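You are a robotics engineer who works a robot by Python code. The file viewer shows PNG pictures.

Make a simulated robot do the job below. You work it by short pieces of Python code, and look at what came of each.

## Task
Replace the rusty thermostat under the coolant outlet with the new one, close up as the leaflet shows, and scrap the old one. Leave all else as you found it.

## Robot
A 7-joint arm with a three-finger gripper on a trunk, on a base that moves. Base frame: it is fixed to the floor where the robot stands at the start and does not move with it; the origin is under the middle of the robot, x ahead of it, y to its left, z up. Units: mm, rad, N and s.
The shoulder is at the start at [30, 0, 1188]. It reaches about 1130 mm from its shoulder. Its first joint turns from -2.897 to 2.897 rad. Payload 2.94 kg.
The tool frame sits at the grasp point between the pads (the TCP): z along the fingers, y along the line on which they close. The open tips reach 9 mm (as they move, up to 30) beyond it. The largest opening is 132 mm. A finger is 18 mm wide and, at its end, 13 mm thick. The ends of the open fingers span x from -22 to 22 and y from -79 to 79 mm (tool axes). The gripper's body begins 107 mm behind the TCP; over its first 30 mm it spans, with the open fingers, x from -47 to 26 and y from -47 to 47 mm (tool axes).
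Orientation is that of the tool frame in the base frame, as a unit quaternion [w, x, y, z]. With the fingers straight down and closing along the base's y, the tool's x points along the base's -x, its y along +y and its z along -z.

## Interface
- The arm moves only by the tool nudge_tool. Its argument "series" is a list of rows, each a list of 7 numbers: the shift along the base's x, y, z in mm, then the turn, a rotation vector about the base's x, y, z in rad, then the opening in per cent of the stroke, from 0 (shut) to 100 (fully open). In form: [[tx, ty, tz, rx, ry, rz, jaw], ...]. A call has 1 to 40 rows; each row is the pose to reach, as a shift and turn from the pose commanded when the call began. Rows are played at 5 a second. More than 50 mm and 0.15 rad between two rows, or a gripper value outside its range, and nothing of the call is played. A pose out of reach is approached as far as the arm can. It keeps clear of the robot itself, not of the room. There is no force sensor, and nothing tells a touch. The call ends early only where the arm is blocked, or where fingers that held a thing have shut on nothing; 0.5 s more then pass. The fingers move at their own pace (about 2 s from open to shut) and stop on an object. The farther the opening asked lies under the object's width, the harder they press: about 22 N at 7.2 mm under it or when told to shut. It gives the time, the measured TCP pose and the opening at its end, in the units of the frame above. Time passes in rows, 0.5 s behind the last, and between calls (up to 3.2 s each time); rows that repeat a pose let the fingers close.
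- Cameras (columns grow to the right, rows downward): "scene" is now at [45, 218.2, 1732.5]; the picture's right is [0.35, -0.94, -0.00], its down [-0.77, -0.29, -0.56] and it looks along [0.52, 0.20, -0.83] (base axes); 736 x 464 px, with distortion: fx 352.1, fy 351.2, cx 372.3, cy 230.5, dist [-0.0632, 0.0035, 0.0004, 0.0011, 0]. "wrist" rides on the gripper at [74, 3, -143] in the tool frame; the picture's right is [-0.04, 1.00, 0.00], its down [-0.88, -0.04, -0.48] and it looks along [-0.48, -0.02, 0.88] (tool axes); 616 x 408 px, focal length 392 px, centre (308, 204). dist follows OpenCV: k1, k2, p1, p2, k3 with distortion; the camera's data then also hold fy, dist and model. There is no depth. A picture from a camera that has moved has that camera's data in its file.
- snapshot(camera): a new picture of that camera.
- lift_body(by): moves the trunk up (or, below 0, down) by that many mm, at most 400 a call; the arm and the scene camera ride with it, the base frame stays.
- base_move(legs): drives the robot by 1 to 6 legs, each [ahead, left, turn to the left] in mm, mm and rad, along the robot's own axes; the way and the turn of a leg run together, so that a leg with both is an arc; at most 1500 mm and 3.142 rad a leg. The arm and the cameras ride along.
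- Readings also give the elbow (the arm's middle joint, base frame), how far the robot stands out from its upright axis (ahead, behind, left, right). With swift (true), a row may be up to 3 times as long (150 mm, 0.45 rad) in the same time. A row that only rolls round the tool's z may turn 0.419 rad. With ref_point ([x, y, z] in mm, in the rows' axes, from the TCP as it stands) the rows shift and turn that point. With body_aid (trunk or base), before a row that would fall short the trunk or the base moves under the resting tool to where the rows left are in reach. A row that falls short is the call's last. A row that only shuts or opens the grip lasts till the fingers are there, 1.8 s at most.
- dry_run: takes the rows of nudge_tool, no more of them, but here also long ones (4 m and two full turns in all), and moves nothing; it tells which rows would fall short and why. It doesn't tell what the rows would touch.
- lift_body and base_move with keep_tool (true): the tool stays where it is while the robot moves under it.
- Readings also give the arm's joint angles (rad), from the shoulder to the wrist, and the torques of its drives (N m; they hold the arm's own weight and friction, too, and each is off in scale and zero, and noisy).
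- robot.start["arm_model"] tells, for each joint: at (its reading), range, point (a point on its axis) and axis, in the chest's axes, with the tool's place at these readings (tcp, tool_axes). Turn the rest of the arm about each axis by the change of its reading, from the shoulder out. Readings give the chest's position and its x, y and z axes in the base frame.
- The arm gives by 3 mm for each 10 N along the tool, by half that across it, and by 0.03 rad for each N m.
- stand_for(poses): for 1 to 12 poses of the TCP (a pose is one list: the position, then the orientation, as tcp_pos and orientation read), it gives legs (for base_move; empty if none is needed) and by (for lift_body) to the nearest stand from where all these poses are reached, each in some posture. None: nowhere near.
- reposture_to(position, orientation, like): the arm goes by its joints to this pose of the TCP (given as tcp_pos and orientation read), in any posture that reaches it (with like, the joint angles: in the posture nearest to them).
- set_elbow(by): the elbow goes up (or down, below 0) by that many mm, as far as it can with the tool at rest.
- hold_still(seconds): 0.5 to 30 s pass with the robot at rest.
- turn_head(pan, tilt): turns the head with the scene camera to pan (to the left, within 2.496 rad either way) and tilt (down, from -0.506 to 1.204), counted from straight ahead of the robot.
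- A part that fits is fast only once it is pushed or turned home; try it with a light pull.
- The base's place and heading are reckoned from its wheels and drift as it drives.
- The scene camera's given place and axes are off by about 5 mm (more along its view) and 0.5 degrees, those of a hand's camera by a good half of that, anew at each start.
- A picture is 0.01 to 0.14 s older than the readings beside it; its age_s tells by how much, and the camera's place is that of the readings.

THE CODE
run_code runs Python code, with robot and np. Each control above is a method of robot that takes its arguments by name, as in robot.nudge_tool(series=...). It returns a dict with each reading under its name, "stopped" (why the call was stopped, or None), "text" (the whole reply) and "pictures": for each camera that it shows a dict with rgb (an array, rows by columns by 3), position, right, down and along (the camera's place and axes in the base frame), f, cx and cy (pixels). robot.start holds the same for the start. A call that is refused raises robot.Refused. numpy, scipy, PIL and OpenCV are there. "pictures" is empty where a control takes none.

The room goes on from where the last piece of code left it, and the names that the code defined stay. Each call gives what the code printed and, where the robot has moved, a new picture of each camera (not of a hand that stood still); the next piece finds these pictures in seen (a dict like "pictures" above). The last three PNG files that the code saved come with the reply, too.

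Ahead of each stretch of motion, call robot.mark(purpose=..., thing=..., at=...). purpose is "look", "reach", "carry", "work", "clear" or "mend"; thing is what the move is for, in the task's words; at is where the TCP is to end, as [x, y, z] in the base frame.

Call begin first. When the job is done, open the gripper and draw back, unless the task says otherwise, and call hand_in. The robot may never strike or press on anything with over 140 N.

Request:
begin()

```text
The code runs in /workdir/runs/start0.
time: 0.0
tcp_pos: [496.5, 25.3, 1145.1]
orientation: [0.0, 0.0, 1.0, -0.002]
gripper_width: 131.7
joint angles: [-0.051, -0.028, 0.325, 1.869, 0.0, 0.972, 0.051]
joint torques: [1.23, -21.34, -18.96, -10.33, -0.12, 0.03, 0.18]
elbow: [131.0, 3.5, 1613.1]
trunk travel left (down, up): [-252.0, 288.0]
robot x, y, heading: [-0.6, 1.1, -0.002]
stands out: [550.0, 270.0, 302.0, 270.0]
chest position: [3.6, 1.0, 1186.6]
chest axes: [[1.0, 0.0, -0.0034], [0.0, 1.0, -0.0011], [0.0034, 0.0011, 1.0]]
head pan, tilt: [0.363, 0.972]
at 0 s; pictures: scene, wrist
```

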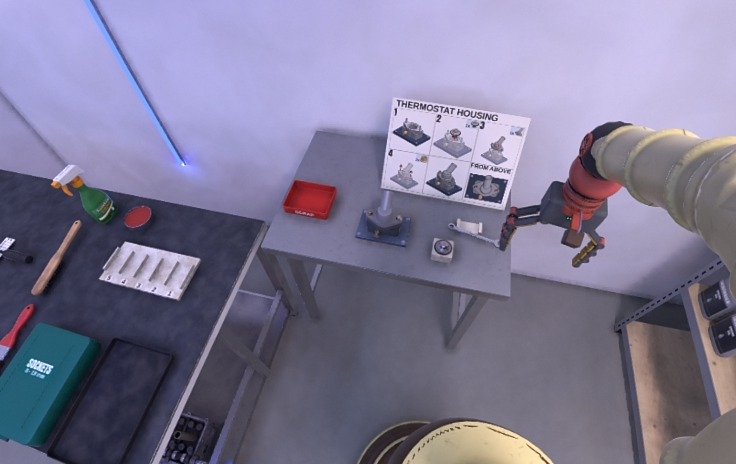

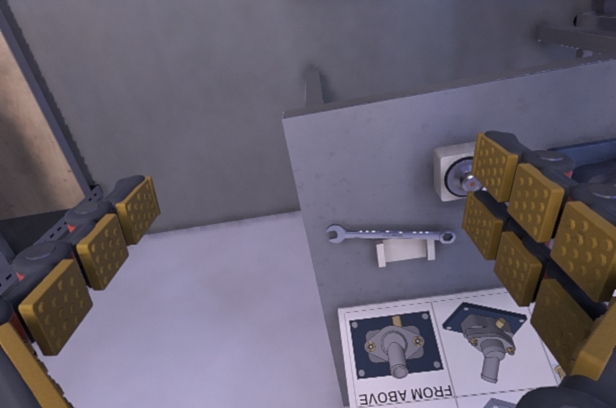

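```python
import numpy as np, cv2
from PIL import Image
print(robot.start.keys())
print(robot.start['arm_model'])
for k,p in robot.start['pictures'].items():
    print(k,{a:b for a,b in p.items() if a!='rgb'})
def crop(p,box,s,name):
    rgb=p['rgb'] if isinstance(p,dict) else p
    x0,y0,x1,y1=box
    im=Image.fromarray(np.asarray(rgb).astype(np.uint8)).crop(box).resize((int((x1-x0)*s),int((y1-y0)*s)),Image.LANCZOS)
    im.save(name)
sc0=robot.start['pictures']['scene']; wr0=robot.start['pictures']['wrist']
crop(sc0,(370,85,545,220),7,'a.png')
crop(sc0,(270,165,520,285),5,'b.png')
crop(wr0,(320,130,616,408),4,'c.png')
```

```text
dict_keys(['stopped', 'text', 'time', 'tcp_pos', 'orientation', 'gripper_width', 'joint angles', 'joint torques', 'elbow', 'trunk travel left (down, up)', 'robot x, y, heading', 'stands out', 'chest position', 'chest axes', 'head pan, tilt', 'pictures', 'arm_model'])
{'at': [-0.05044, -0.02827, 0.32533, 1.86995, 0.0, 0.97215, 0.05027], 'range': [[-2.86234, 2.86234], [-1.46608, 2.05949], [-0.45379, 1.65806], [0.03491, 2.56563], [-2.86234, 2.86234], [-2.00713, 2.00713], [-3.00197, 3.00197]], 'point': [[26.5, -1.1, -176.8], [25.9, -1.3, 1.2], [18.9, -1.9, 224.7], [123.2, 3.2, 426.7], [255.9, 9.9, 387.3], [488.4, 21.8, 230.6], [488.8, 21.9, 160.6]], 'axis': [[0.0034, 0.0011, -1.0], [-0.0504, 0.9987, 0.001], [-0.0504, 0.9987, 0.001], [-0.0504, 0.9987, 0.001], [0.8284, 0.0423, -0.5586], [-0.0504, 0.9987, 0.0009], [0.0059, 0.0012, -1.0]], 'slides': [False, False, False, False, False, False, False], 'tcp': [490.0, 22.1, -37.4], 'tool_axes': [[-1.0, -0.0001, -0.0059], [-0.0001, 1.0, 0.0012], [0.0059, 0.0012, -1.0]]}
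scene {'position': array([  45. ,  218.2, 1732.5]), 'right': array([ 3.543e-01, -9.351e-01, -2.000e-04]), 'down': array([-0.7742, -0.2932, -0.5609]), 'along': array([ 0.5244,  0.1988, -0.8279]), 'f': 352.1, 'cx': 372.3, 'cy': 230.5, 'fy': 351.2, 'dist': array([-0.0632,  0.0035,  0.0004,  0.0011,  0.    ]), 'model': 'radial', 'age_s': 0.048}
wrist {'position': array([ 424.3,   28.2, 1286.8]), 'right': array([ 4.360e-02,  9.991e-01, -9.000e-04]), 'down': array([ 0.8791, -0.0379,  0.4753]), 'along': array([ 0.4748, -0.0215, -0.8799]), 'f': 391.6, 'cx': 308.0, 'cy': 204.0, 'age_s': 0.05}
at 0 s; pictures: a.png, b.png, c.png
```

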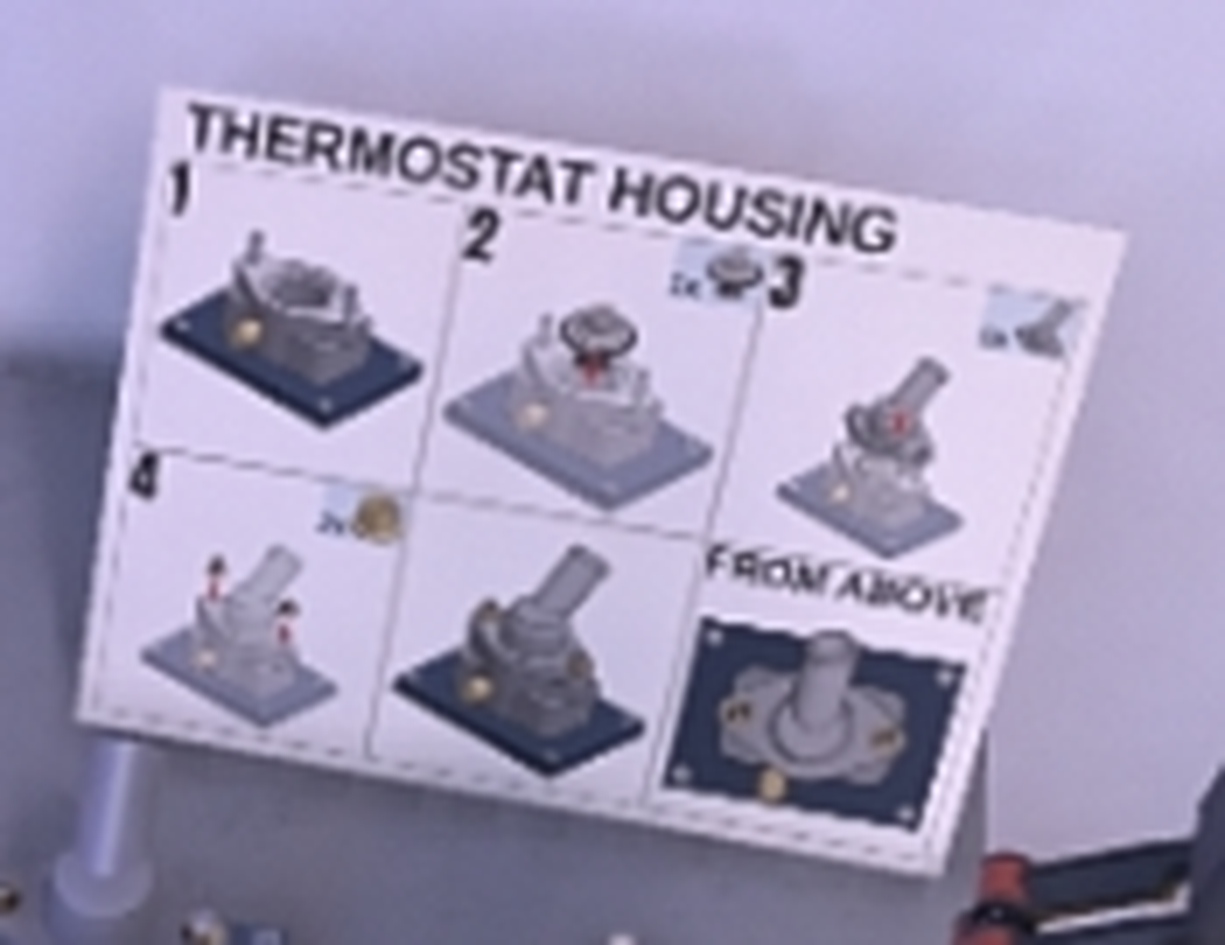

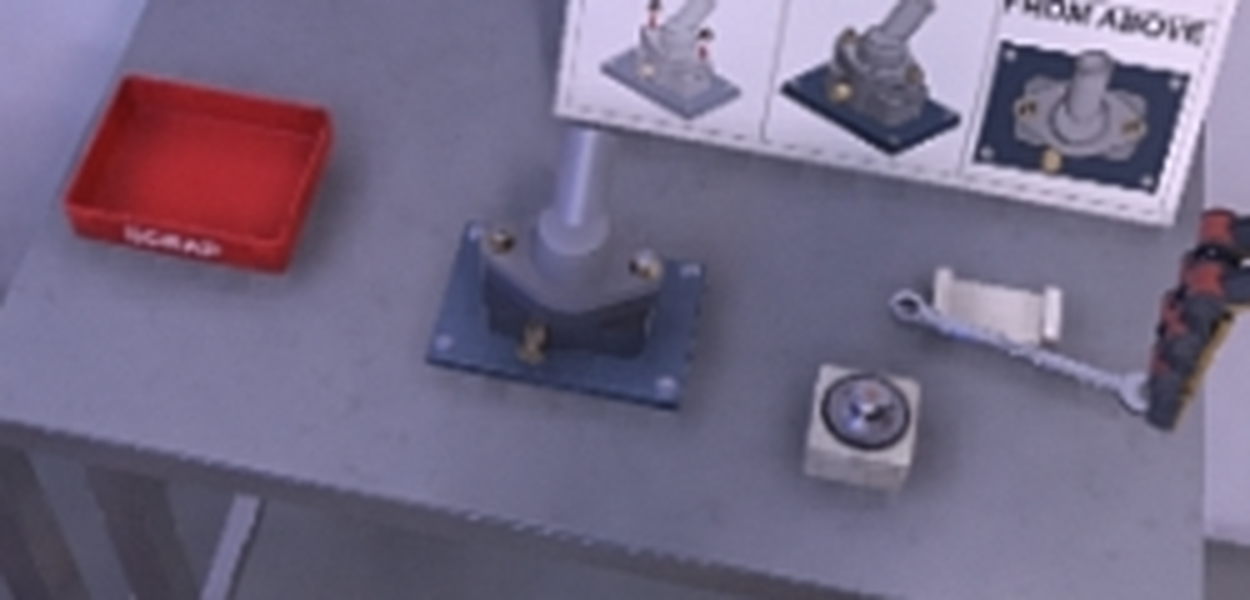

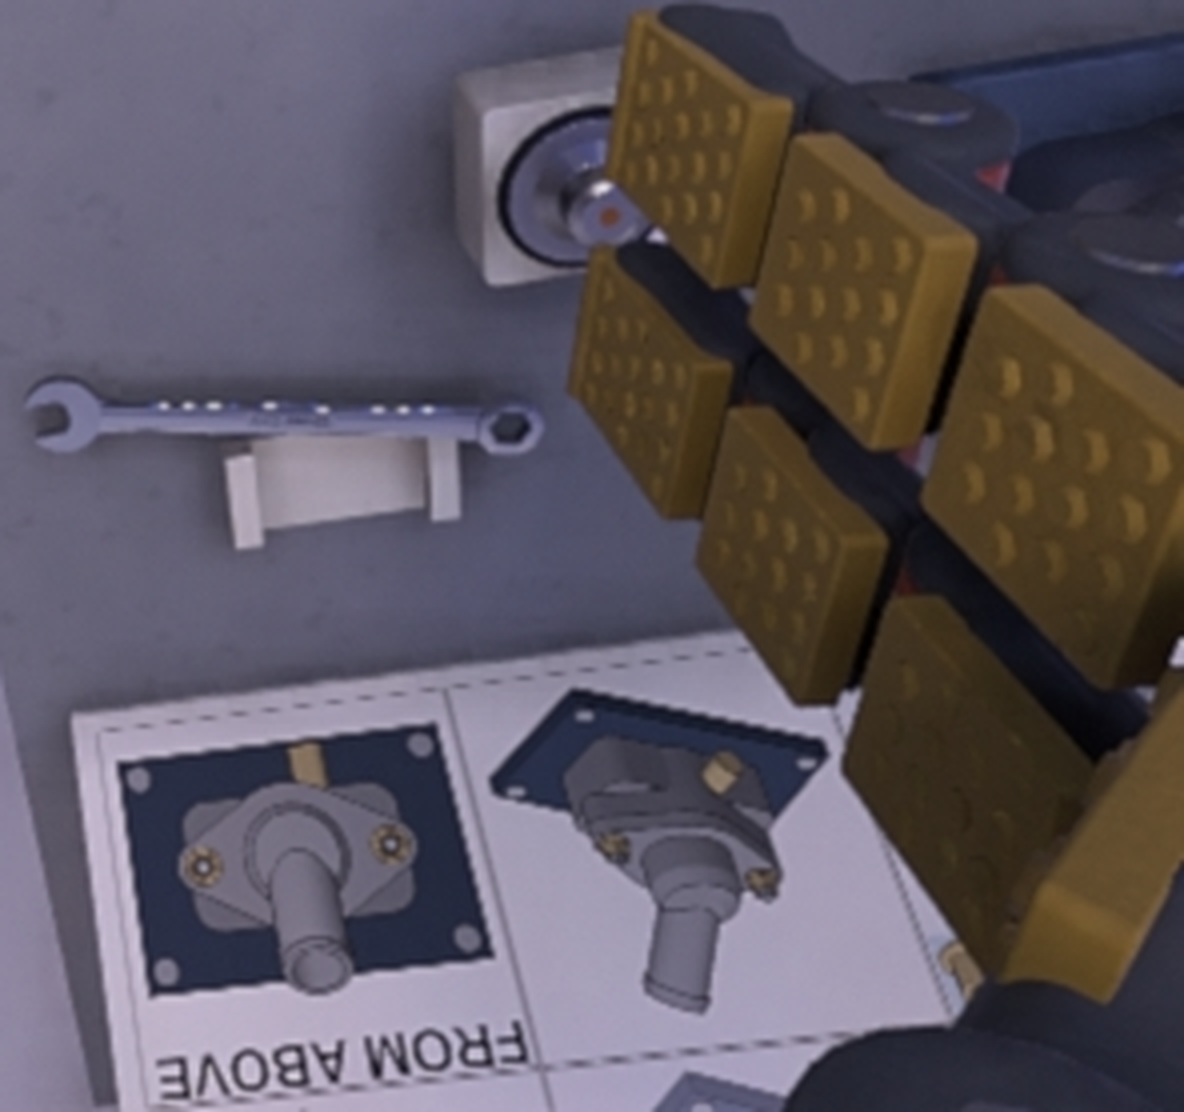

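```python
from scipy.spatial.transform import Rotation as R
def ray(p,uv):
    u,v=uv
    fy=p.get('fy',p['f'])
    if 'dist' in p:
        K=np.array([[p['f'],0,p['cx']],[0,fy,p['cy']],[0,0,1.]])
        x,y=cv2.undistortPoints(np.array([[[u,v]]],float),K,np.array(p['dist'],float))[0,0]
    else:
        x=(u-p['cx'])/p['f']; y=(v-p['cy'])/fy
    d=x*np.array(p['right'])+y*np.array(p['down'])+np.array(p['along'])
    return np.array(p['position'],float),d/np.linalg.norm(d)
def onz(p,uv,z):
    o,d=ray(p,uv); return o+d*(z-o[2])/d[2]
def tri(*obs):
    A=np.zeros((3,3));b=np.zeros(3);rs=[]
    for p,uv in obs:
        o,d=ray(p,uv);M=np.eye(3)-np.outer(d,d);A+=M;b+=M@o;rs.append((o,M))
    X=np.linalg.solve(A,b)
    return X,[round(float(np.linalg.norm(M@(X-o))),2) for o,M in rs]
def proj(p,X):
    X=np.atleast_2d(np.array(X,float))-np.array(p['position'])
    x=X@p['right']/(X@p['along']); y=X@p['down']/(X@p['along'])
    if 'dist' in p:
        k1,k2,p1,p2,k3=p['dist']; r2=x*x+y*y; k=1+k1*r2+k2*r2*r2+k3*r2**3
        x,y=x*k+2*p1*x*y+p2*(r2+2*x*x), y*k+p1*(r2+2*y*y)+2*p2*x*y
    return np.squeeze(np.stack([p['cx']+p['f']*x,p['cy']+p.get('fy',p['f'])*y],-1))
np.set_printoptions(precision=2,suppress=True)
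for n,a,b in [('ring',(451,226),(448,237)),('thermo',(444,244),(472.5,184)),('corner',(510,296),(283,119)),('leaf',(504.5,210),(338,308)),('restL',(459,219.5),(431,258)),('restR',(481,223),(382,265))]:
    print(n,tri((sc0,a),(wr0,b)))
s=robot.snapshot(camera='scene'); print(s.keys(), s['text'])
```

```text
ring (array([732.46, 211.1 , 820.4 ]), [4.36, 4.36])
thermo (array([632.92, 215.94, 857.83]), [3.73, 3.73])
corner (array([565.78,  -9.73, 793.81]), [0.84, 0.84])
leaf (array([866.55,  57.19, 811.79]), [4.58, 4.58])
restL (array([770.32, 192.53, 816.51]), [4.79, 4.79])
restR (array([784.  , 122.35, 812.66]), [3.97, 3.97])
dict_keys(['stopped', 'text', 'taken', 'pictures']) taken
at 0 s; pictures: none, as the robot has not moved
```

```python
zt=798
for n,uv,z in [('tabFL',(261,247),zt),('tabFR',(510,296),zt),('tabBL',(317,130),zt),('tabBR',(512,190),zt),
 ('plFL',(355.5,236.5),zt+10),('plFR',(405.5,245.5),zt+10),('plBR',(411,217.5),zt+10),('plBL',(364,209.5),zt+10),
 ('nutL',(370.5,213),zt+65),('nutR',(399,218),zt+65),('trayFL',(283,205),zt+35),('trayFR',(328,213),zt+35),('trayBR',(336.5,187),zt+35),('trayBL',(295,180),zt+35),
 ('leafBL',(381,188),zt+10),('otherTab',(266,222),850),('otherTab2',(156,463),850)]:
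    print(n,onz(sc0,uv,z))
crop(sc0,(345,180,425,255),12,'a.png')
crop(sc0,(0,0,736,464),2,'b.png')
```

```text
tabFL [455.12 746.26 798.  ]
tabFR [563.93  -8.02 798.  ]
tabBL [1015.11  823.4   798.  ]
tabBR [972.13  44.63 798.  ]
plFL [590.62 481.4  808.  ]
plFR [614.47 324.63 808.  ]
plBR [723.12 340.56 808.  ]
plBL [699.5  495.66 808.  ]
nutL [654.97 455.37 863.  ]
nutR [667.94 367.05 863.  ]
trayFL [605.78 742.47 833.  ]
trayFR [627.95 590.74 833.  ]
trayBR [738.23 610.24 833.  ]
trayBL [717.24 757.3  833.  ]
leafBL [807.69 475.14 808.  ]
otherTab [517.15 749.57 850.  ]
otherTab2 [-135.01  653.9   850.  ]
at 0 s; pictures: a.png, b.png
```

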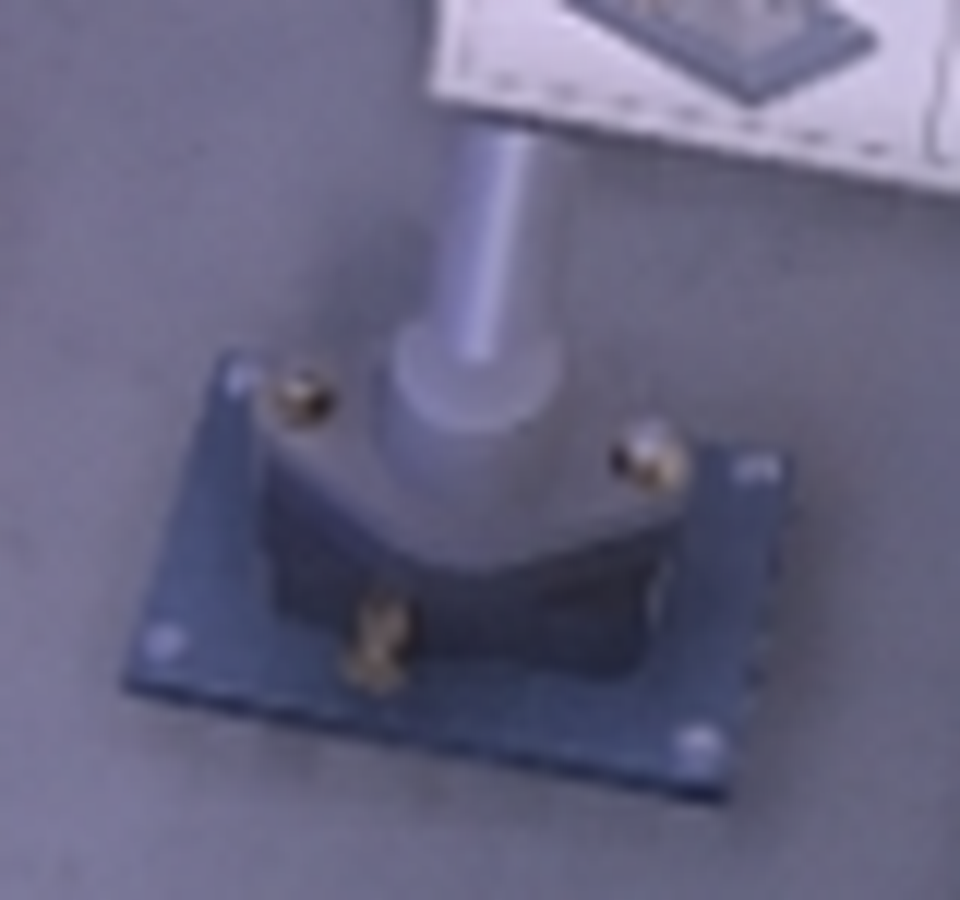

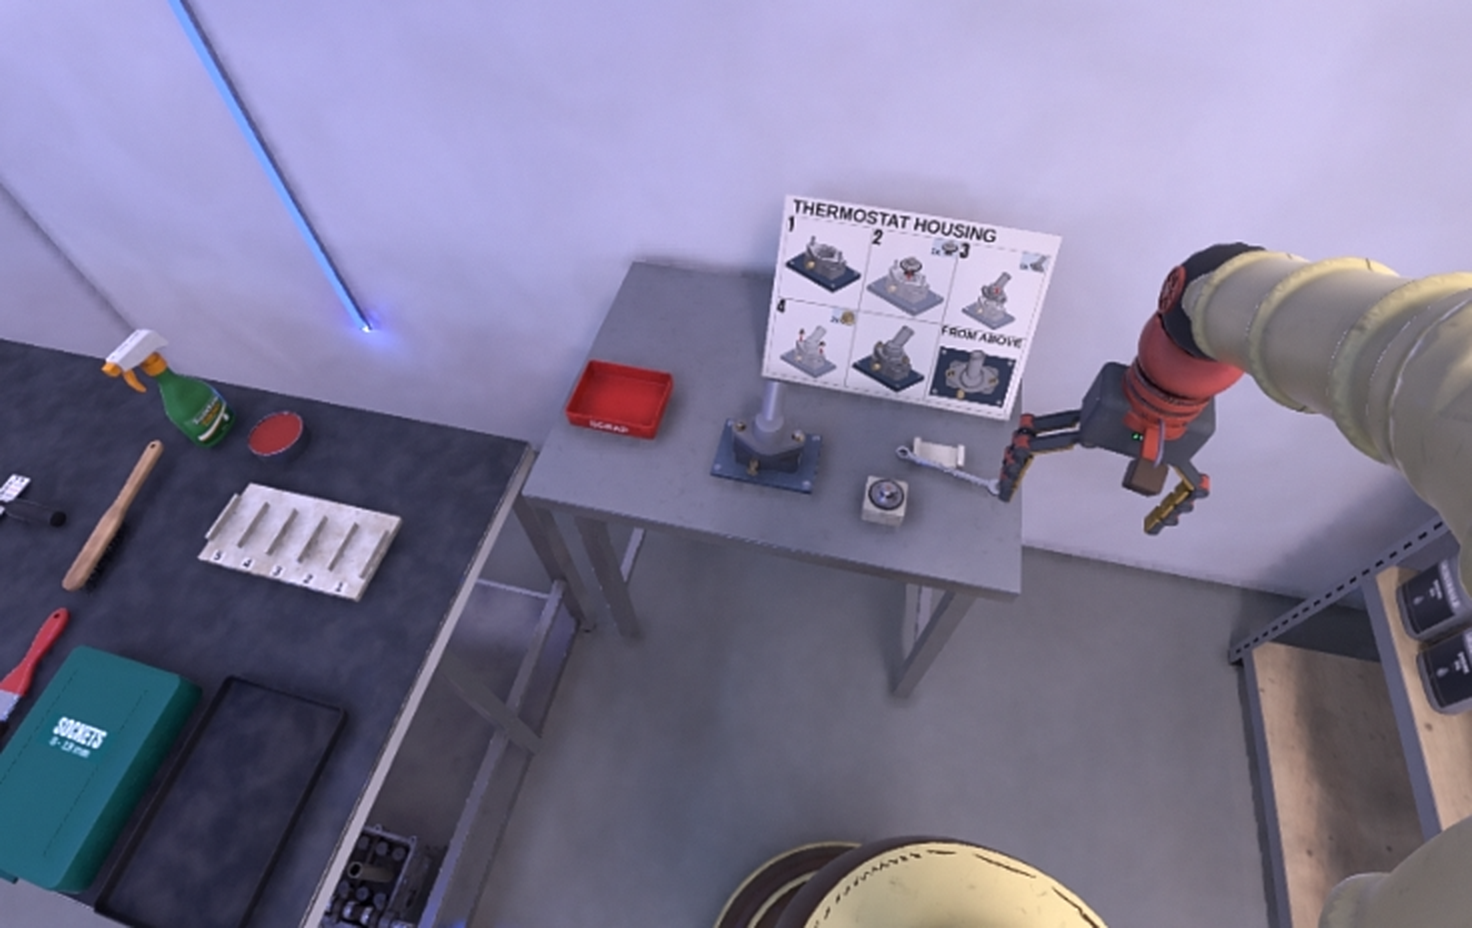

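```python
def show(r):
    print({k:r[k] for k in ['stopped','time','tcp_pos','orientation','gripper_width','joint angles','joint torques'] if k in r})
robot.mark(purpose='reach',thing='coolant outlet',at=[576,255,1145])
r=robot.base_move(legs=[[80,230,0]]); print(r['text'])
```

```text
time: 2.4
tcp_pos: [575.9, 258.3, 1146.0]
orientation: [-0.001, -0.003, 1.0, -0.001]
gripper_width: 131.7
joint angles: [-0.051, -0.028, 0.325, 1.869, -0.002, 0.974, 0.051]
joint torques: [2.15, -21.98, -18.83, -10.6, 0.03, -0.13, 0.09]
elbow: [209.7, 239.0, 1616.4]
trunk travel left (down, up): [-252.0, 288.0]
robot x, y, heading: [75.7, 230.9, 0.004]
stands out: [550.0, 292.0, 302.0, 270.0]
chest position: [81.9, 232.5, 1187.5]
chest axes: [[1.0, 0.0051, -0.0034], [-0.0051, 1.0, -0.0012], [0.0034, 0.0012, 1.0]]
head pan, tilt: [0.363, 0.972]
at 2 s; pictures: scene, wrist
```

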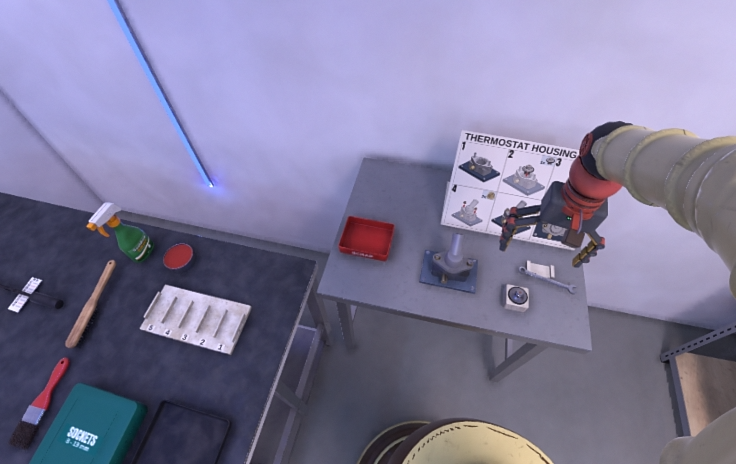

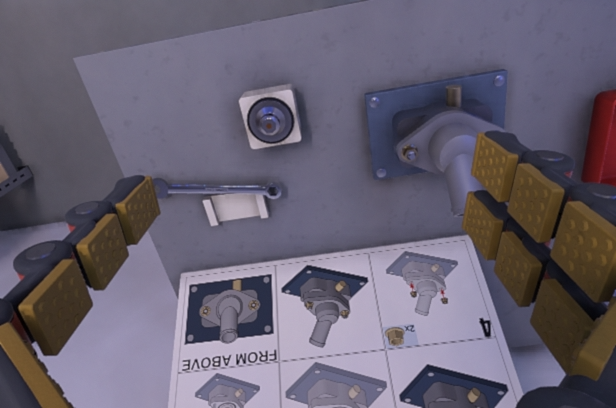

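```python
sc1=seen['scene']; wr1=seen['wrist']
crop(wr1,(355,60,525,225),6,'a.png')
crop(wr1,(140,75,320,235),6,'b.png')
im=np.asarray(wr1['rgb'])[::-1,::-1]
crop(im,(90,0,450,180),4,'c.png')
for n,a,b in [('ring',(448,237),(274,191)),('thermo',(472.5,184),(270,125)),('corner',(283,119),(74,58)),('leaf',(338,308),(181,273)),('restL',(435,260),(269,217)),('restR',(378,267),(210,226))]:
    print(n,tri((wr0,a),(wr1,b)))
```

```text
ring (array([725.75, 206.6 , 836.32]), [1.06, 1.06])
thermo (array([628.73, 212.42, 870.97]), [1.54, 1.54])
corner (array([557.37,  -8.24, 820.09]), [0.45, 0.45])
leaf (array([862.73,  55.9 , 822.48]), [0.05, 0.05])
restL (array([768.79, 195.74, 829.19]), [1.51, 1.51])
restR (array([778.57, 114.13, 829.89]), [0.44, 0.44])
at 2 s; pictures: a.png, b.png, c.png
```

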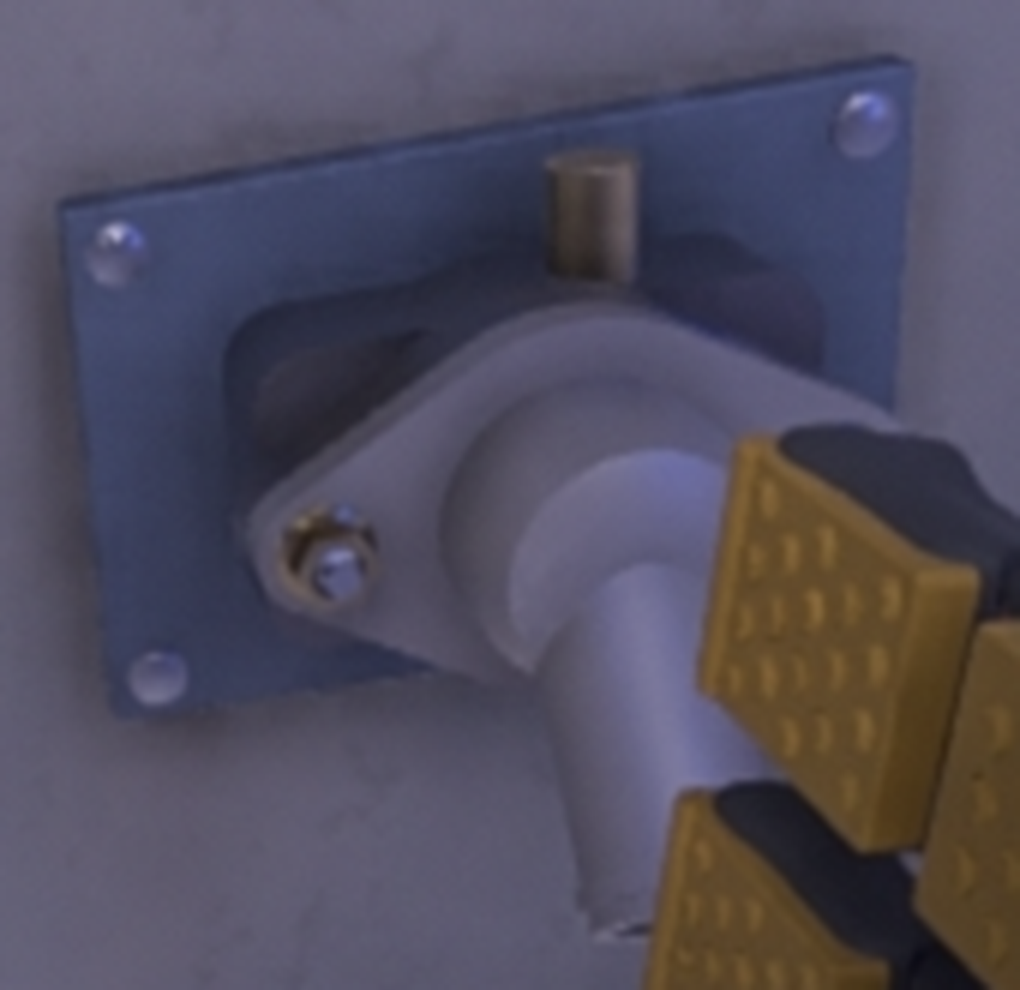

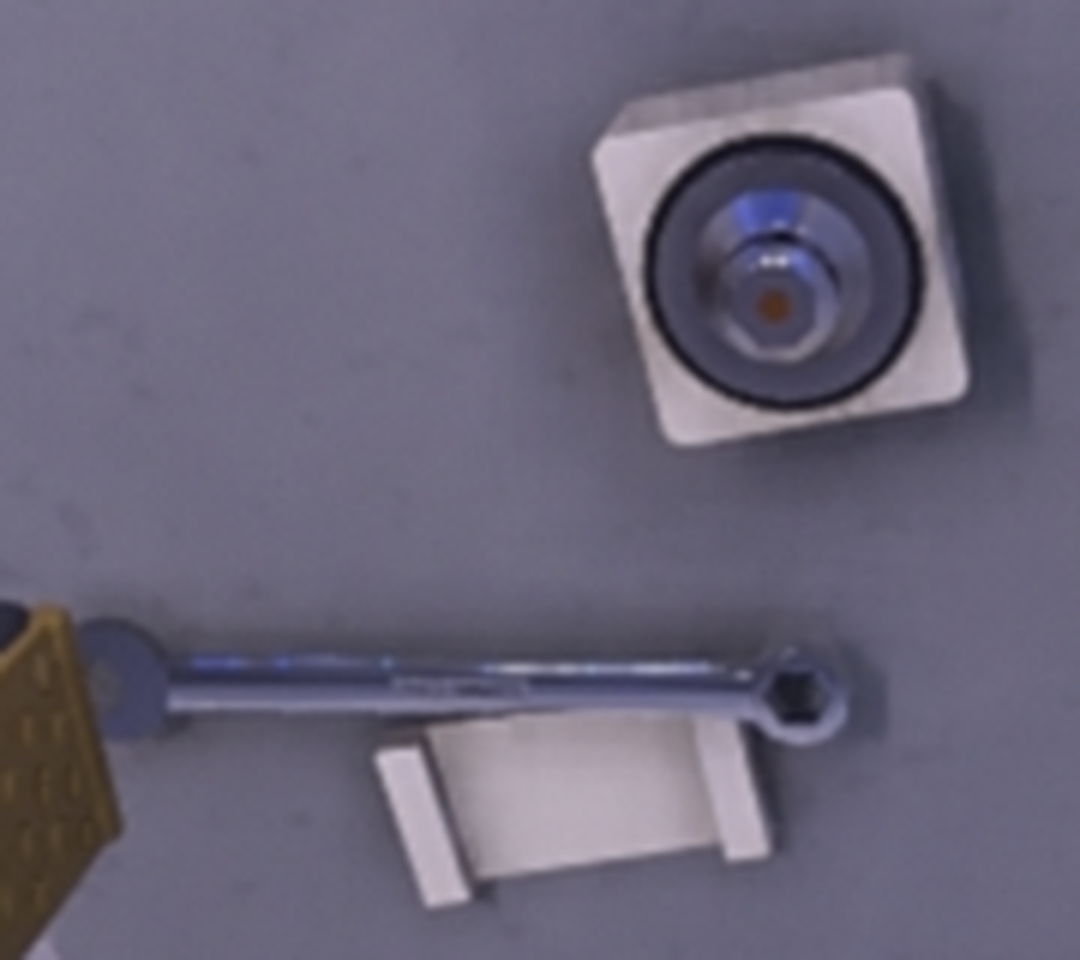

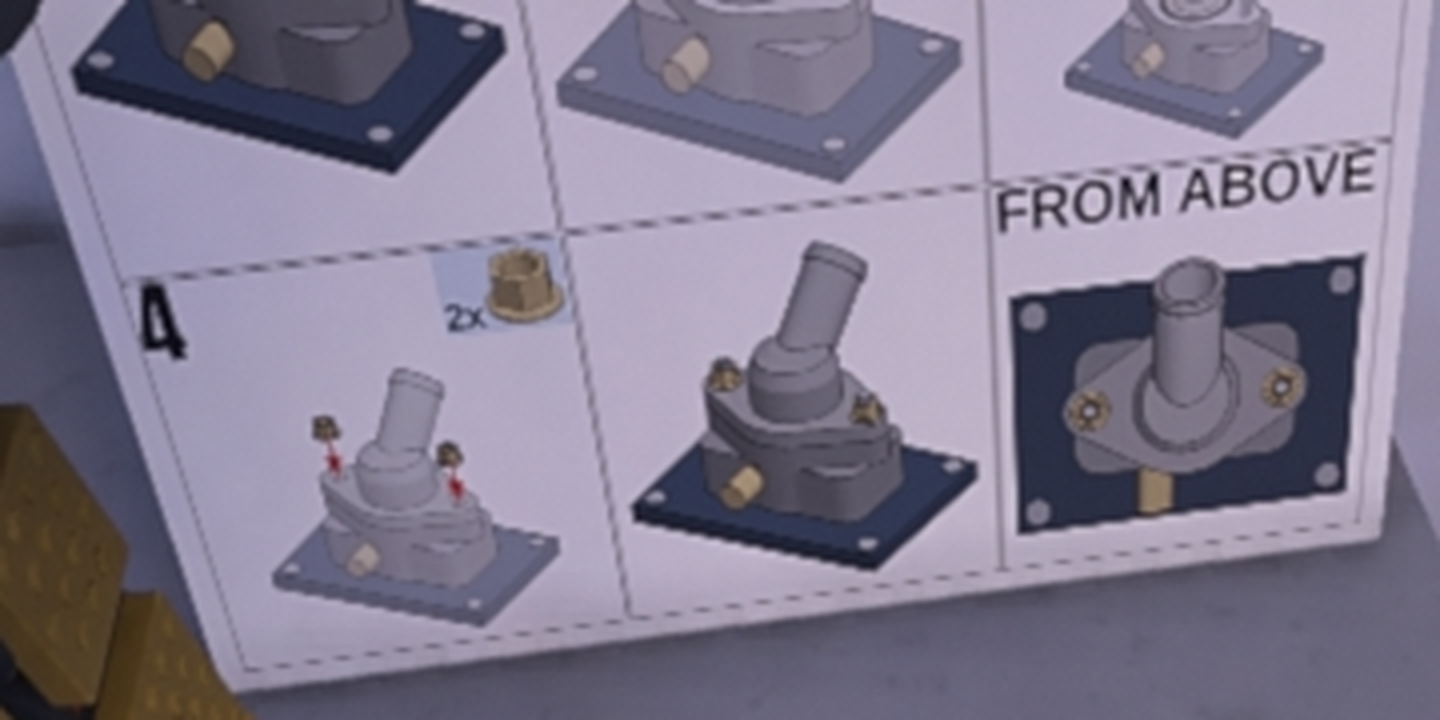

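```python
crop(sc1,(405,220,595,320),7,'a.png')
print(tri((wr1,(411.5,155)),(sc1,(470.5,262.5)),(sc0,(399.3,216.7))))
print(tri((wr1,(460,214)),(sc1,(457,235)),(sc0,(387.5,190))))
print(tri((sc1,(470.5,262.5)),(sc0,(399.3,216.7))))
for uv in [(365,94),(507,71),(374,179)]: print(onz(wr1,uv,828))
R0=R.from_matrix(np.diag([-1.,1,-1]))
def Rq(q): return R.from_quat([q[1],q[2],q[3],q[0]])
def qR(r): x=r.as_quat(); return [x[3],x[0],x[1],x[2]]
def Y(deg,tilt=0): return R.from_euler('z',deg,degrees=True)*R.from_euler('y',tilt,degrees=True)*R0
def yawof(rot):
    m=(rot*R0.inv()); return m.as_euler('ZYX',degrees=True)
cmd={'p':np.array(r['tcp_pos'],float),'R':Rq(r['orientation']),'j':100.}
last=r
LOG=[]
def J(mm): return float(np.clip(mm/132*100,0,100))
def mkrows(wps):
    rows=[];p,Rr,j=cmd['p'],cmd['R'],cmd['j']
    for w in wps:
        p1=np.array(w.get('p',p),float);R1=w.get('R',Rr);j1=w.get('j',j)
        d=np.linalg.norm(p1-p);rv=(R1*Rr.inv()).as_rotvec()
        n=max(1,int(np.ceil(max(d/w.get('v',40),np.linalg.norm(rv)/w.get('w',0.14))-1e-9)),w.get('n',1))
        for i in range(1,n+1):
            t=i/n
            pp=p+(p1-p)*t;RR=R.from_rotvec(rv*t)*Rr
            jj=j+(j1-j)*t if w.get('ramp') else j1
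            rows.append([*(pp-cmd['p']),*(RR*cmd['R'].inv()).as_rotvec(),jj])
        p,Rr,j=p1,R1,j1
    return [[float(x) for x in a] for a in rows],(p,Rr,j)
def go(*wps,quiet=False,**kw):
    global last
    rows,(p,Rr,j)=mkrows(wps)
    assert len(rows)<=40,len(rows)
    r=robot.nudge_tool(series=rows,**kw); last=r
    if r['stopped']:
        print('STOPPED',r['text']); cmd.update(p=np.array(r['tcp_pos'],float),R=Rq(r['orientation']),j=j)
    else: cmd.update(p=p,R=Rr,j=j)
    LOG.append((dict(cmd),{k:v for k,v in r.items() if k!='pictures'}))
    if not quiet: st()
    return r
def st():
    r=last
    print('t',r['time'],'tcp',r['tcp_pos'],'err',np.array(r['tcp_pos'])-cmd['p'],'ypr',yawof(Rq(r['orientation'])),'w',r['gripper_width'],'\n   q',r['joint angles'],'tau',r['joint torques'])
DB={}
def keep(name,cam='wrist'):
    p=dict(robot.snapshot(camera=cam)['pictures'][cam])
    p['tcp']=np.array(last['tcp_pos'],float);p['q']=list(last['orientation']);p['w']=last['gripper_width'];p['cmd']=dict(cmd)
    DB[name]=p;return p
p=keep('w1')
Rt=Rq(p['q']); print(Rt.inv().apply(p['position']-p['tcp']),Rt.inv().apply([p['right'],p['down'],p['along']])*100)
```

```text
(array([662.71, 366.18, 877.79]), [2.91, 2.11, 0.99])
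(array([725.41, 423.94, 902.74]), [3.0, 5.41, 3.93])
(array([660.65, 365.15, 878.86]), [0.72, 0.72])
[607.39 321.14 828.  ]
[587.62 480.09 828.  ]
[716.11 336.18 828.  ]
[  74.07    1.96 -141.76] [[ -4.3   99.91   0.03]
 [-87.86  -3.76 -47.6 ]
 [-47.55  -2.08  87.95]]
at 2 s; pictures: a.png
```

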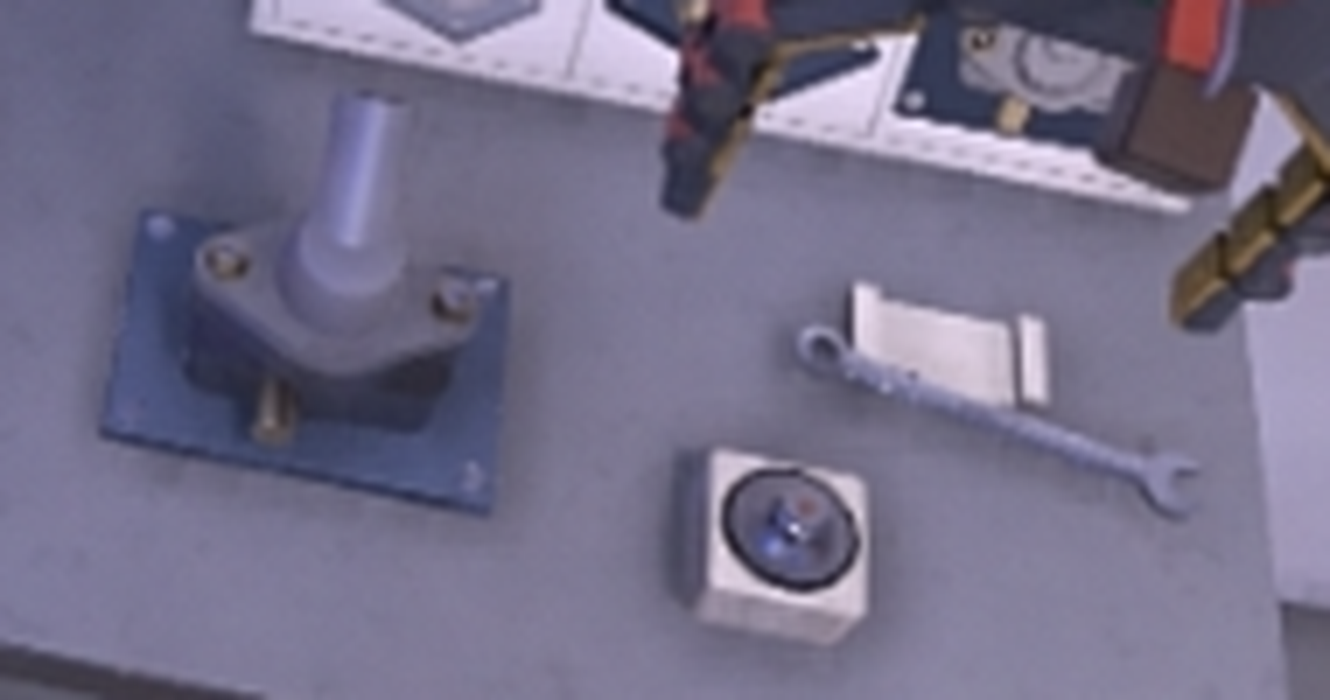

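```python
robot.mark(purpose='reach',thing='nut of the coolant outlet',at=[640,385,1000])
go(dict(p=[640,385,1000],R=Y(8),j=100))
p=keep('w2')
Rt=Rq(p['q']); print(Rt.inv().apply(p['position']-p['tcp']),Rt.inv().apply([p['right'],p['down'],p['along']])*100)
crop(p,(200,20,500,260),4,'a.png')
```

```text
t 4.7 tcp [642.3, 383.5, 999.9] err [ 2.3 -1.5 -0.1] ypr [ 8.02  0.12 -0.11] w 131.7 
   q [-0.272, 0.278, 0.424, 1.691, -0.002, 0.745, 0.138] tau [1.72, -29.82, -21.5, -9.45, -0.19, -0.18, 0.23]
[  73.      2.71 -143.75] [[ -4.34  99.91  -0.13]
 [-87.87  -3.88 -47.57]
 [-47.53  -1.95  87.96]]
at 5 s; pictures: scene, wrist, a.png
```

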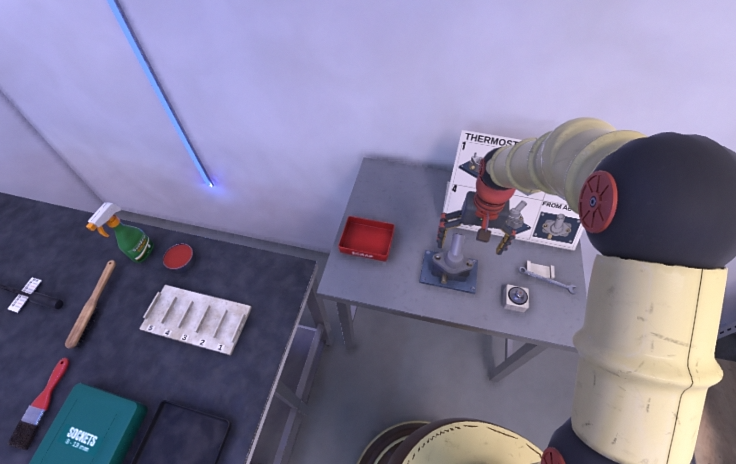

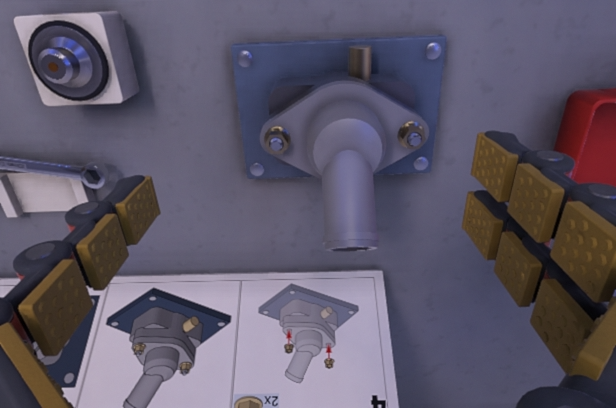

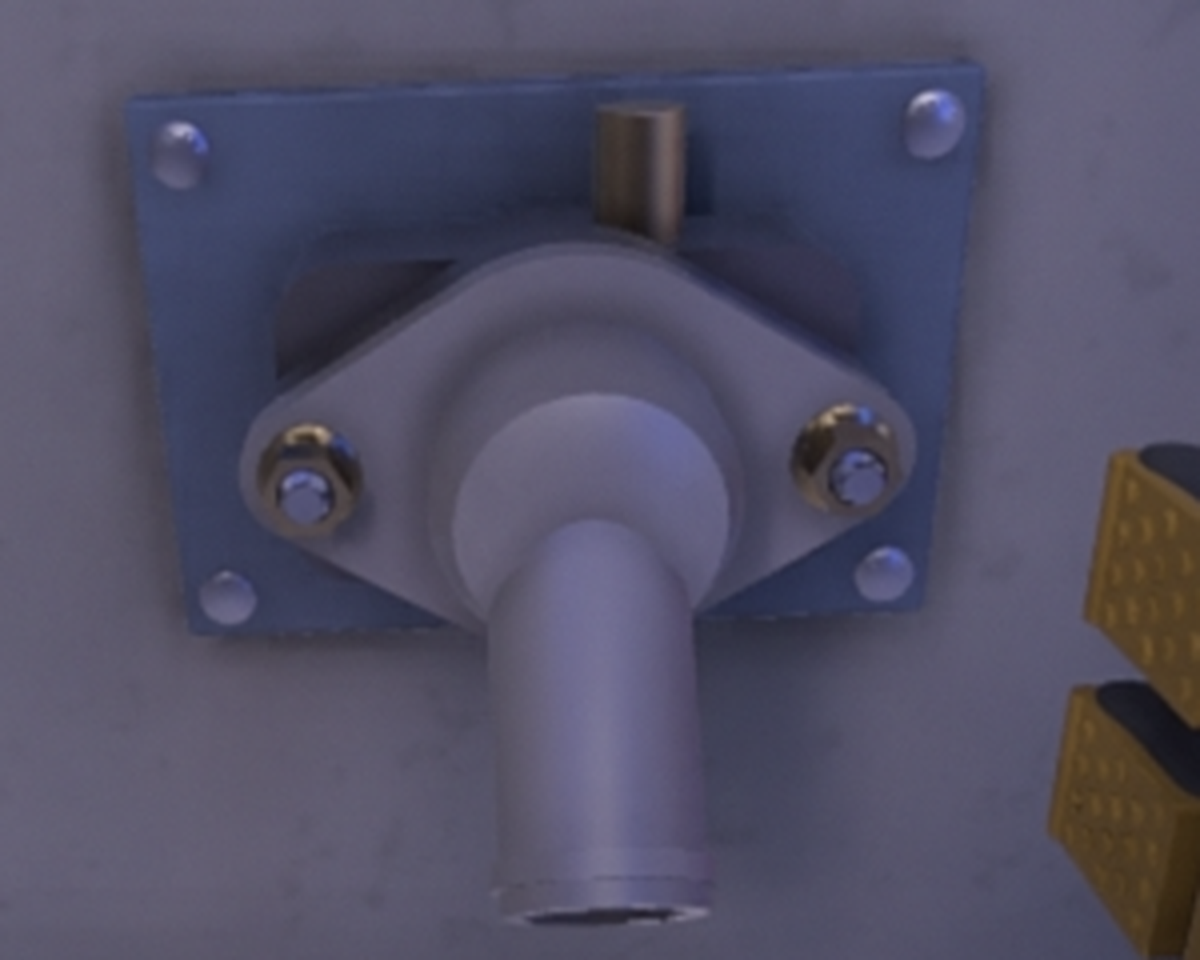

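```python
w1=DB['w1'];w2=DB['w2']
def c1(x,y): return (355+x/6-.5,60+y/6-.5)
def c2(x,y): return (200+x/4-.5,20+y/4-.5)
for n,a,b in [('boltFR',(116,254),(180,155)),('boltFL',(864,124),(933,124)),('boltBR',(158,678),(228,597)),('cornFR',(58,210),(126,104)),('cornFL',(915,66),(985,67)),('cornBR',(112,716),(191,634)),('studR',(338,574),(305,497)),('sensL',(548,160),(598,108)),('domefront',(655,450),(595,393)),('necktip',(594,938),(500,915))]:
    print(n,tri((w1,c1(*a)),(w2,c2(*b))))
print('thermo',tri((w1,(268.5,125.5)),(w2,(52,66))))
print('ring',tri((w1,(273,191)),(w2,(91,176))))
def gam(p,g=0.6):
    return (255*(np.asarray(p['rgb'])/255.)**g).astype(np.uint8)
a=Image.fromarray(gam(w2)).crop((252,115,302,165)).resize((700,700),Image.BICUBIC)
b=Image.fromarray(gam(w2)).crop((387,110,437,160)).resize((700,700),Image.BICUBIC)
Image.fromarray(np.hstack([a,b])).save('a.png')
crop(w2,(0,0,170,230),5,'b.png')
```

```text
boltFR (array([617.9 , 331.95, 825.75]), [0.52, 0.52])
boltFL (array([599.46, 476.69, 818.61]), [0.19, 0.19])
boltBR (array([707.71, 344.45, 828.54]), [0.61, 0.61])
cornFR (array([610.15, 320.87, 821.25]), [0.68, 0.68])
cornFL (array([588.38, 483.14, 821.26]), [0.09, 0.09])
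cornBR (array([719.26, 335.97, 823.28]), [1.12, 1.12])
studR (array([659.38, 363.33, 894.33]), [0.7, 0.7])
sensL (array([600.21, 409.4 , 839.13]), [0.81, 0.81])
domefront (array([629.75, 405.74, 920.4 ]), [1.09, 1.09])
necktip (array([706.91, 399.66, 943.24]), [0.34, 0.34])
thermo (array([628.1 , 211.23, 871.52]), [0.54, 0.54])
ring (array([723.13, 206.12, 840.1 ]), [0.38, 0.38])
at 5 s; pictures: a.png, b.png
```

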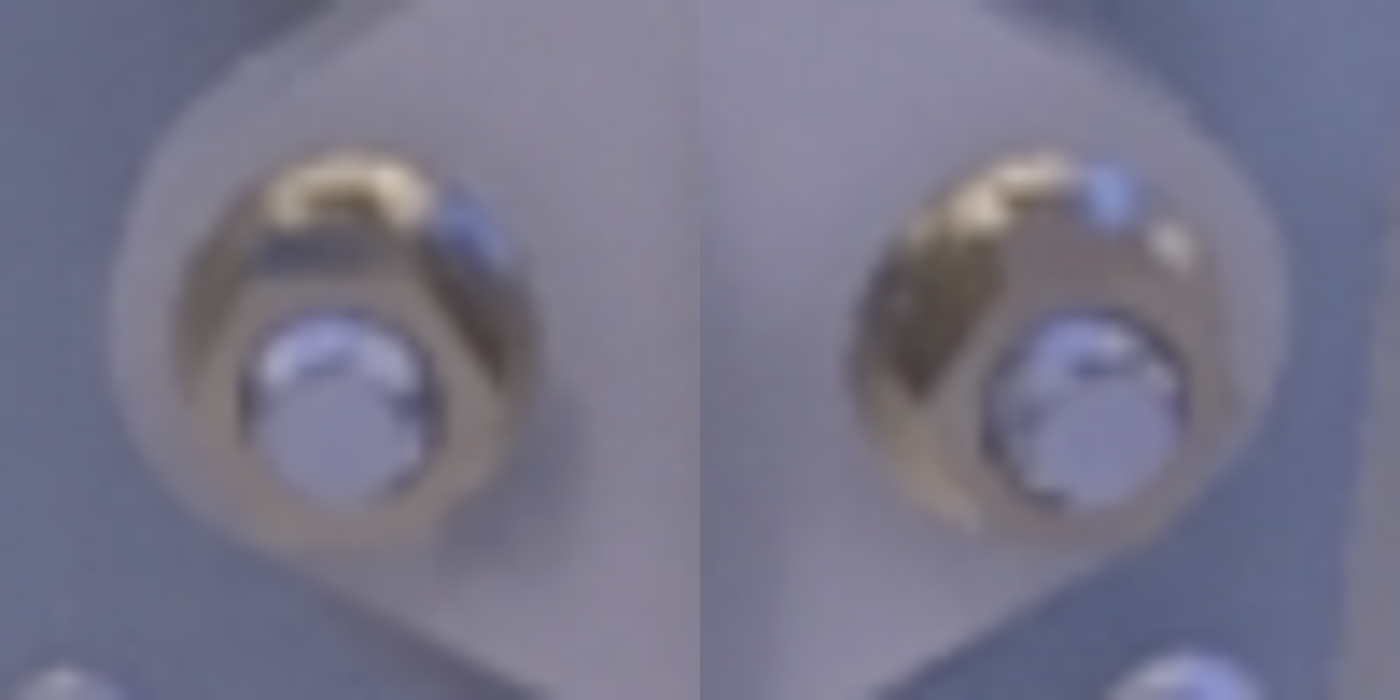

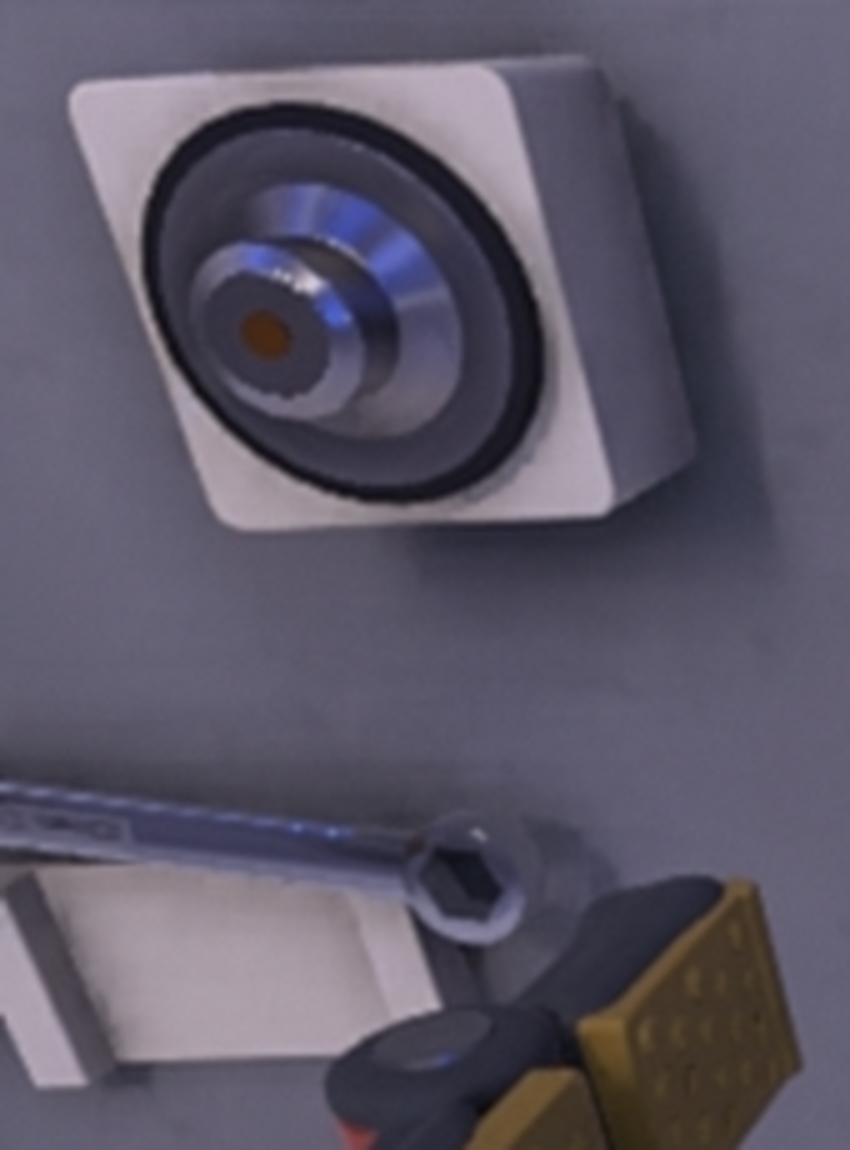

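```python
from scipy.optimize import least_squares
def circ(c,r,n=72): 
    a=np.linspace(0,2*np.pi,n+1); return np.array(c)+np.stack([r*np.cos(a),r*np.sin(a),0*a],1)
def overlay(p,box,s,curves,name,g=0.8,grid=0,stretch=False):
    x0,y0,x1,y1=box
    im=np.array(Image.fromarray(gam(p,g)).crop(box).resize((int((x1-x0)*s),int((y1-y0)*s)),Image.BICUBIC))
    if stretch:
        lo,hi=np.percentile(im,0.5),np.percentile(im,99.5); im=np.clip((im-lo)/(hi-lo)*255,0,255).astype(np.uint8)
    cols=[(255,0,0),(0,255,0),(255,255,0),(0,255,255),(255,0,255),(255,128,0)]
    for i,c in enumerate(curves):
        uv=np.atleast_2d(proj(p,c)); q=((uv+.5-[x0,y0])*s-.5)
        if len(q)==1: cv2.drawMarker(im,tuple(int(v) for v in np.round(q[0])),cols[i%6],cv2.MARKER_CROSS,12,1)
        else: cv2.polylines(im,[np.round(q*16).astype(np.int32)],False,cols[i%6],1,cv2.LINE_AA,4)
    if name: Image.fromarray(im).save(name)
    return im
sR=onz(w2,(252+340/14-.5,115+432/14-.5),894); sL=onz(w2,(387+402/14-.5,110+435/14-.5),894)
print(sR,sL,np.linalg.norm(sR-sL)); C=(sR+sL)/2; print(C,np.degrees(np.arctan2(*(sL-sR)[[1,0]])))
def at(c,z): return np.array([c[0],c[1],z],float)
cur=[circ(at(C,878),27),circ(at(C,905),25),circ(at(C,918),21),circ(at(sR,879),9),circ(at(sL,879),9),circ(at(C,878),38)]
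overlay(w2,(245,65,445,260),6,cur,'a.png',stretch=True)
overlay(w1,(385,95,505,225),8,cur,'b.png',stretch=True)
overlay(wr0,(345,295,535,390),7,[],'c.png',stretch=True);
```

```text
[661.36 363.32 894.  ] [649.03 455.58 894.  ] 93.08898390090542
[655.2  409.45 894.  ] 97.61222748260307
at 5 s; pictures: a.png, b.png, c.png
```

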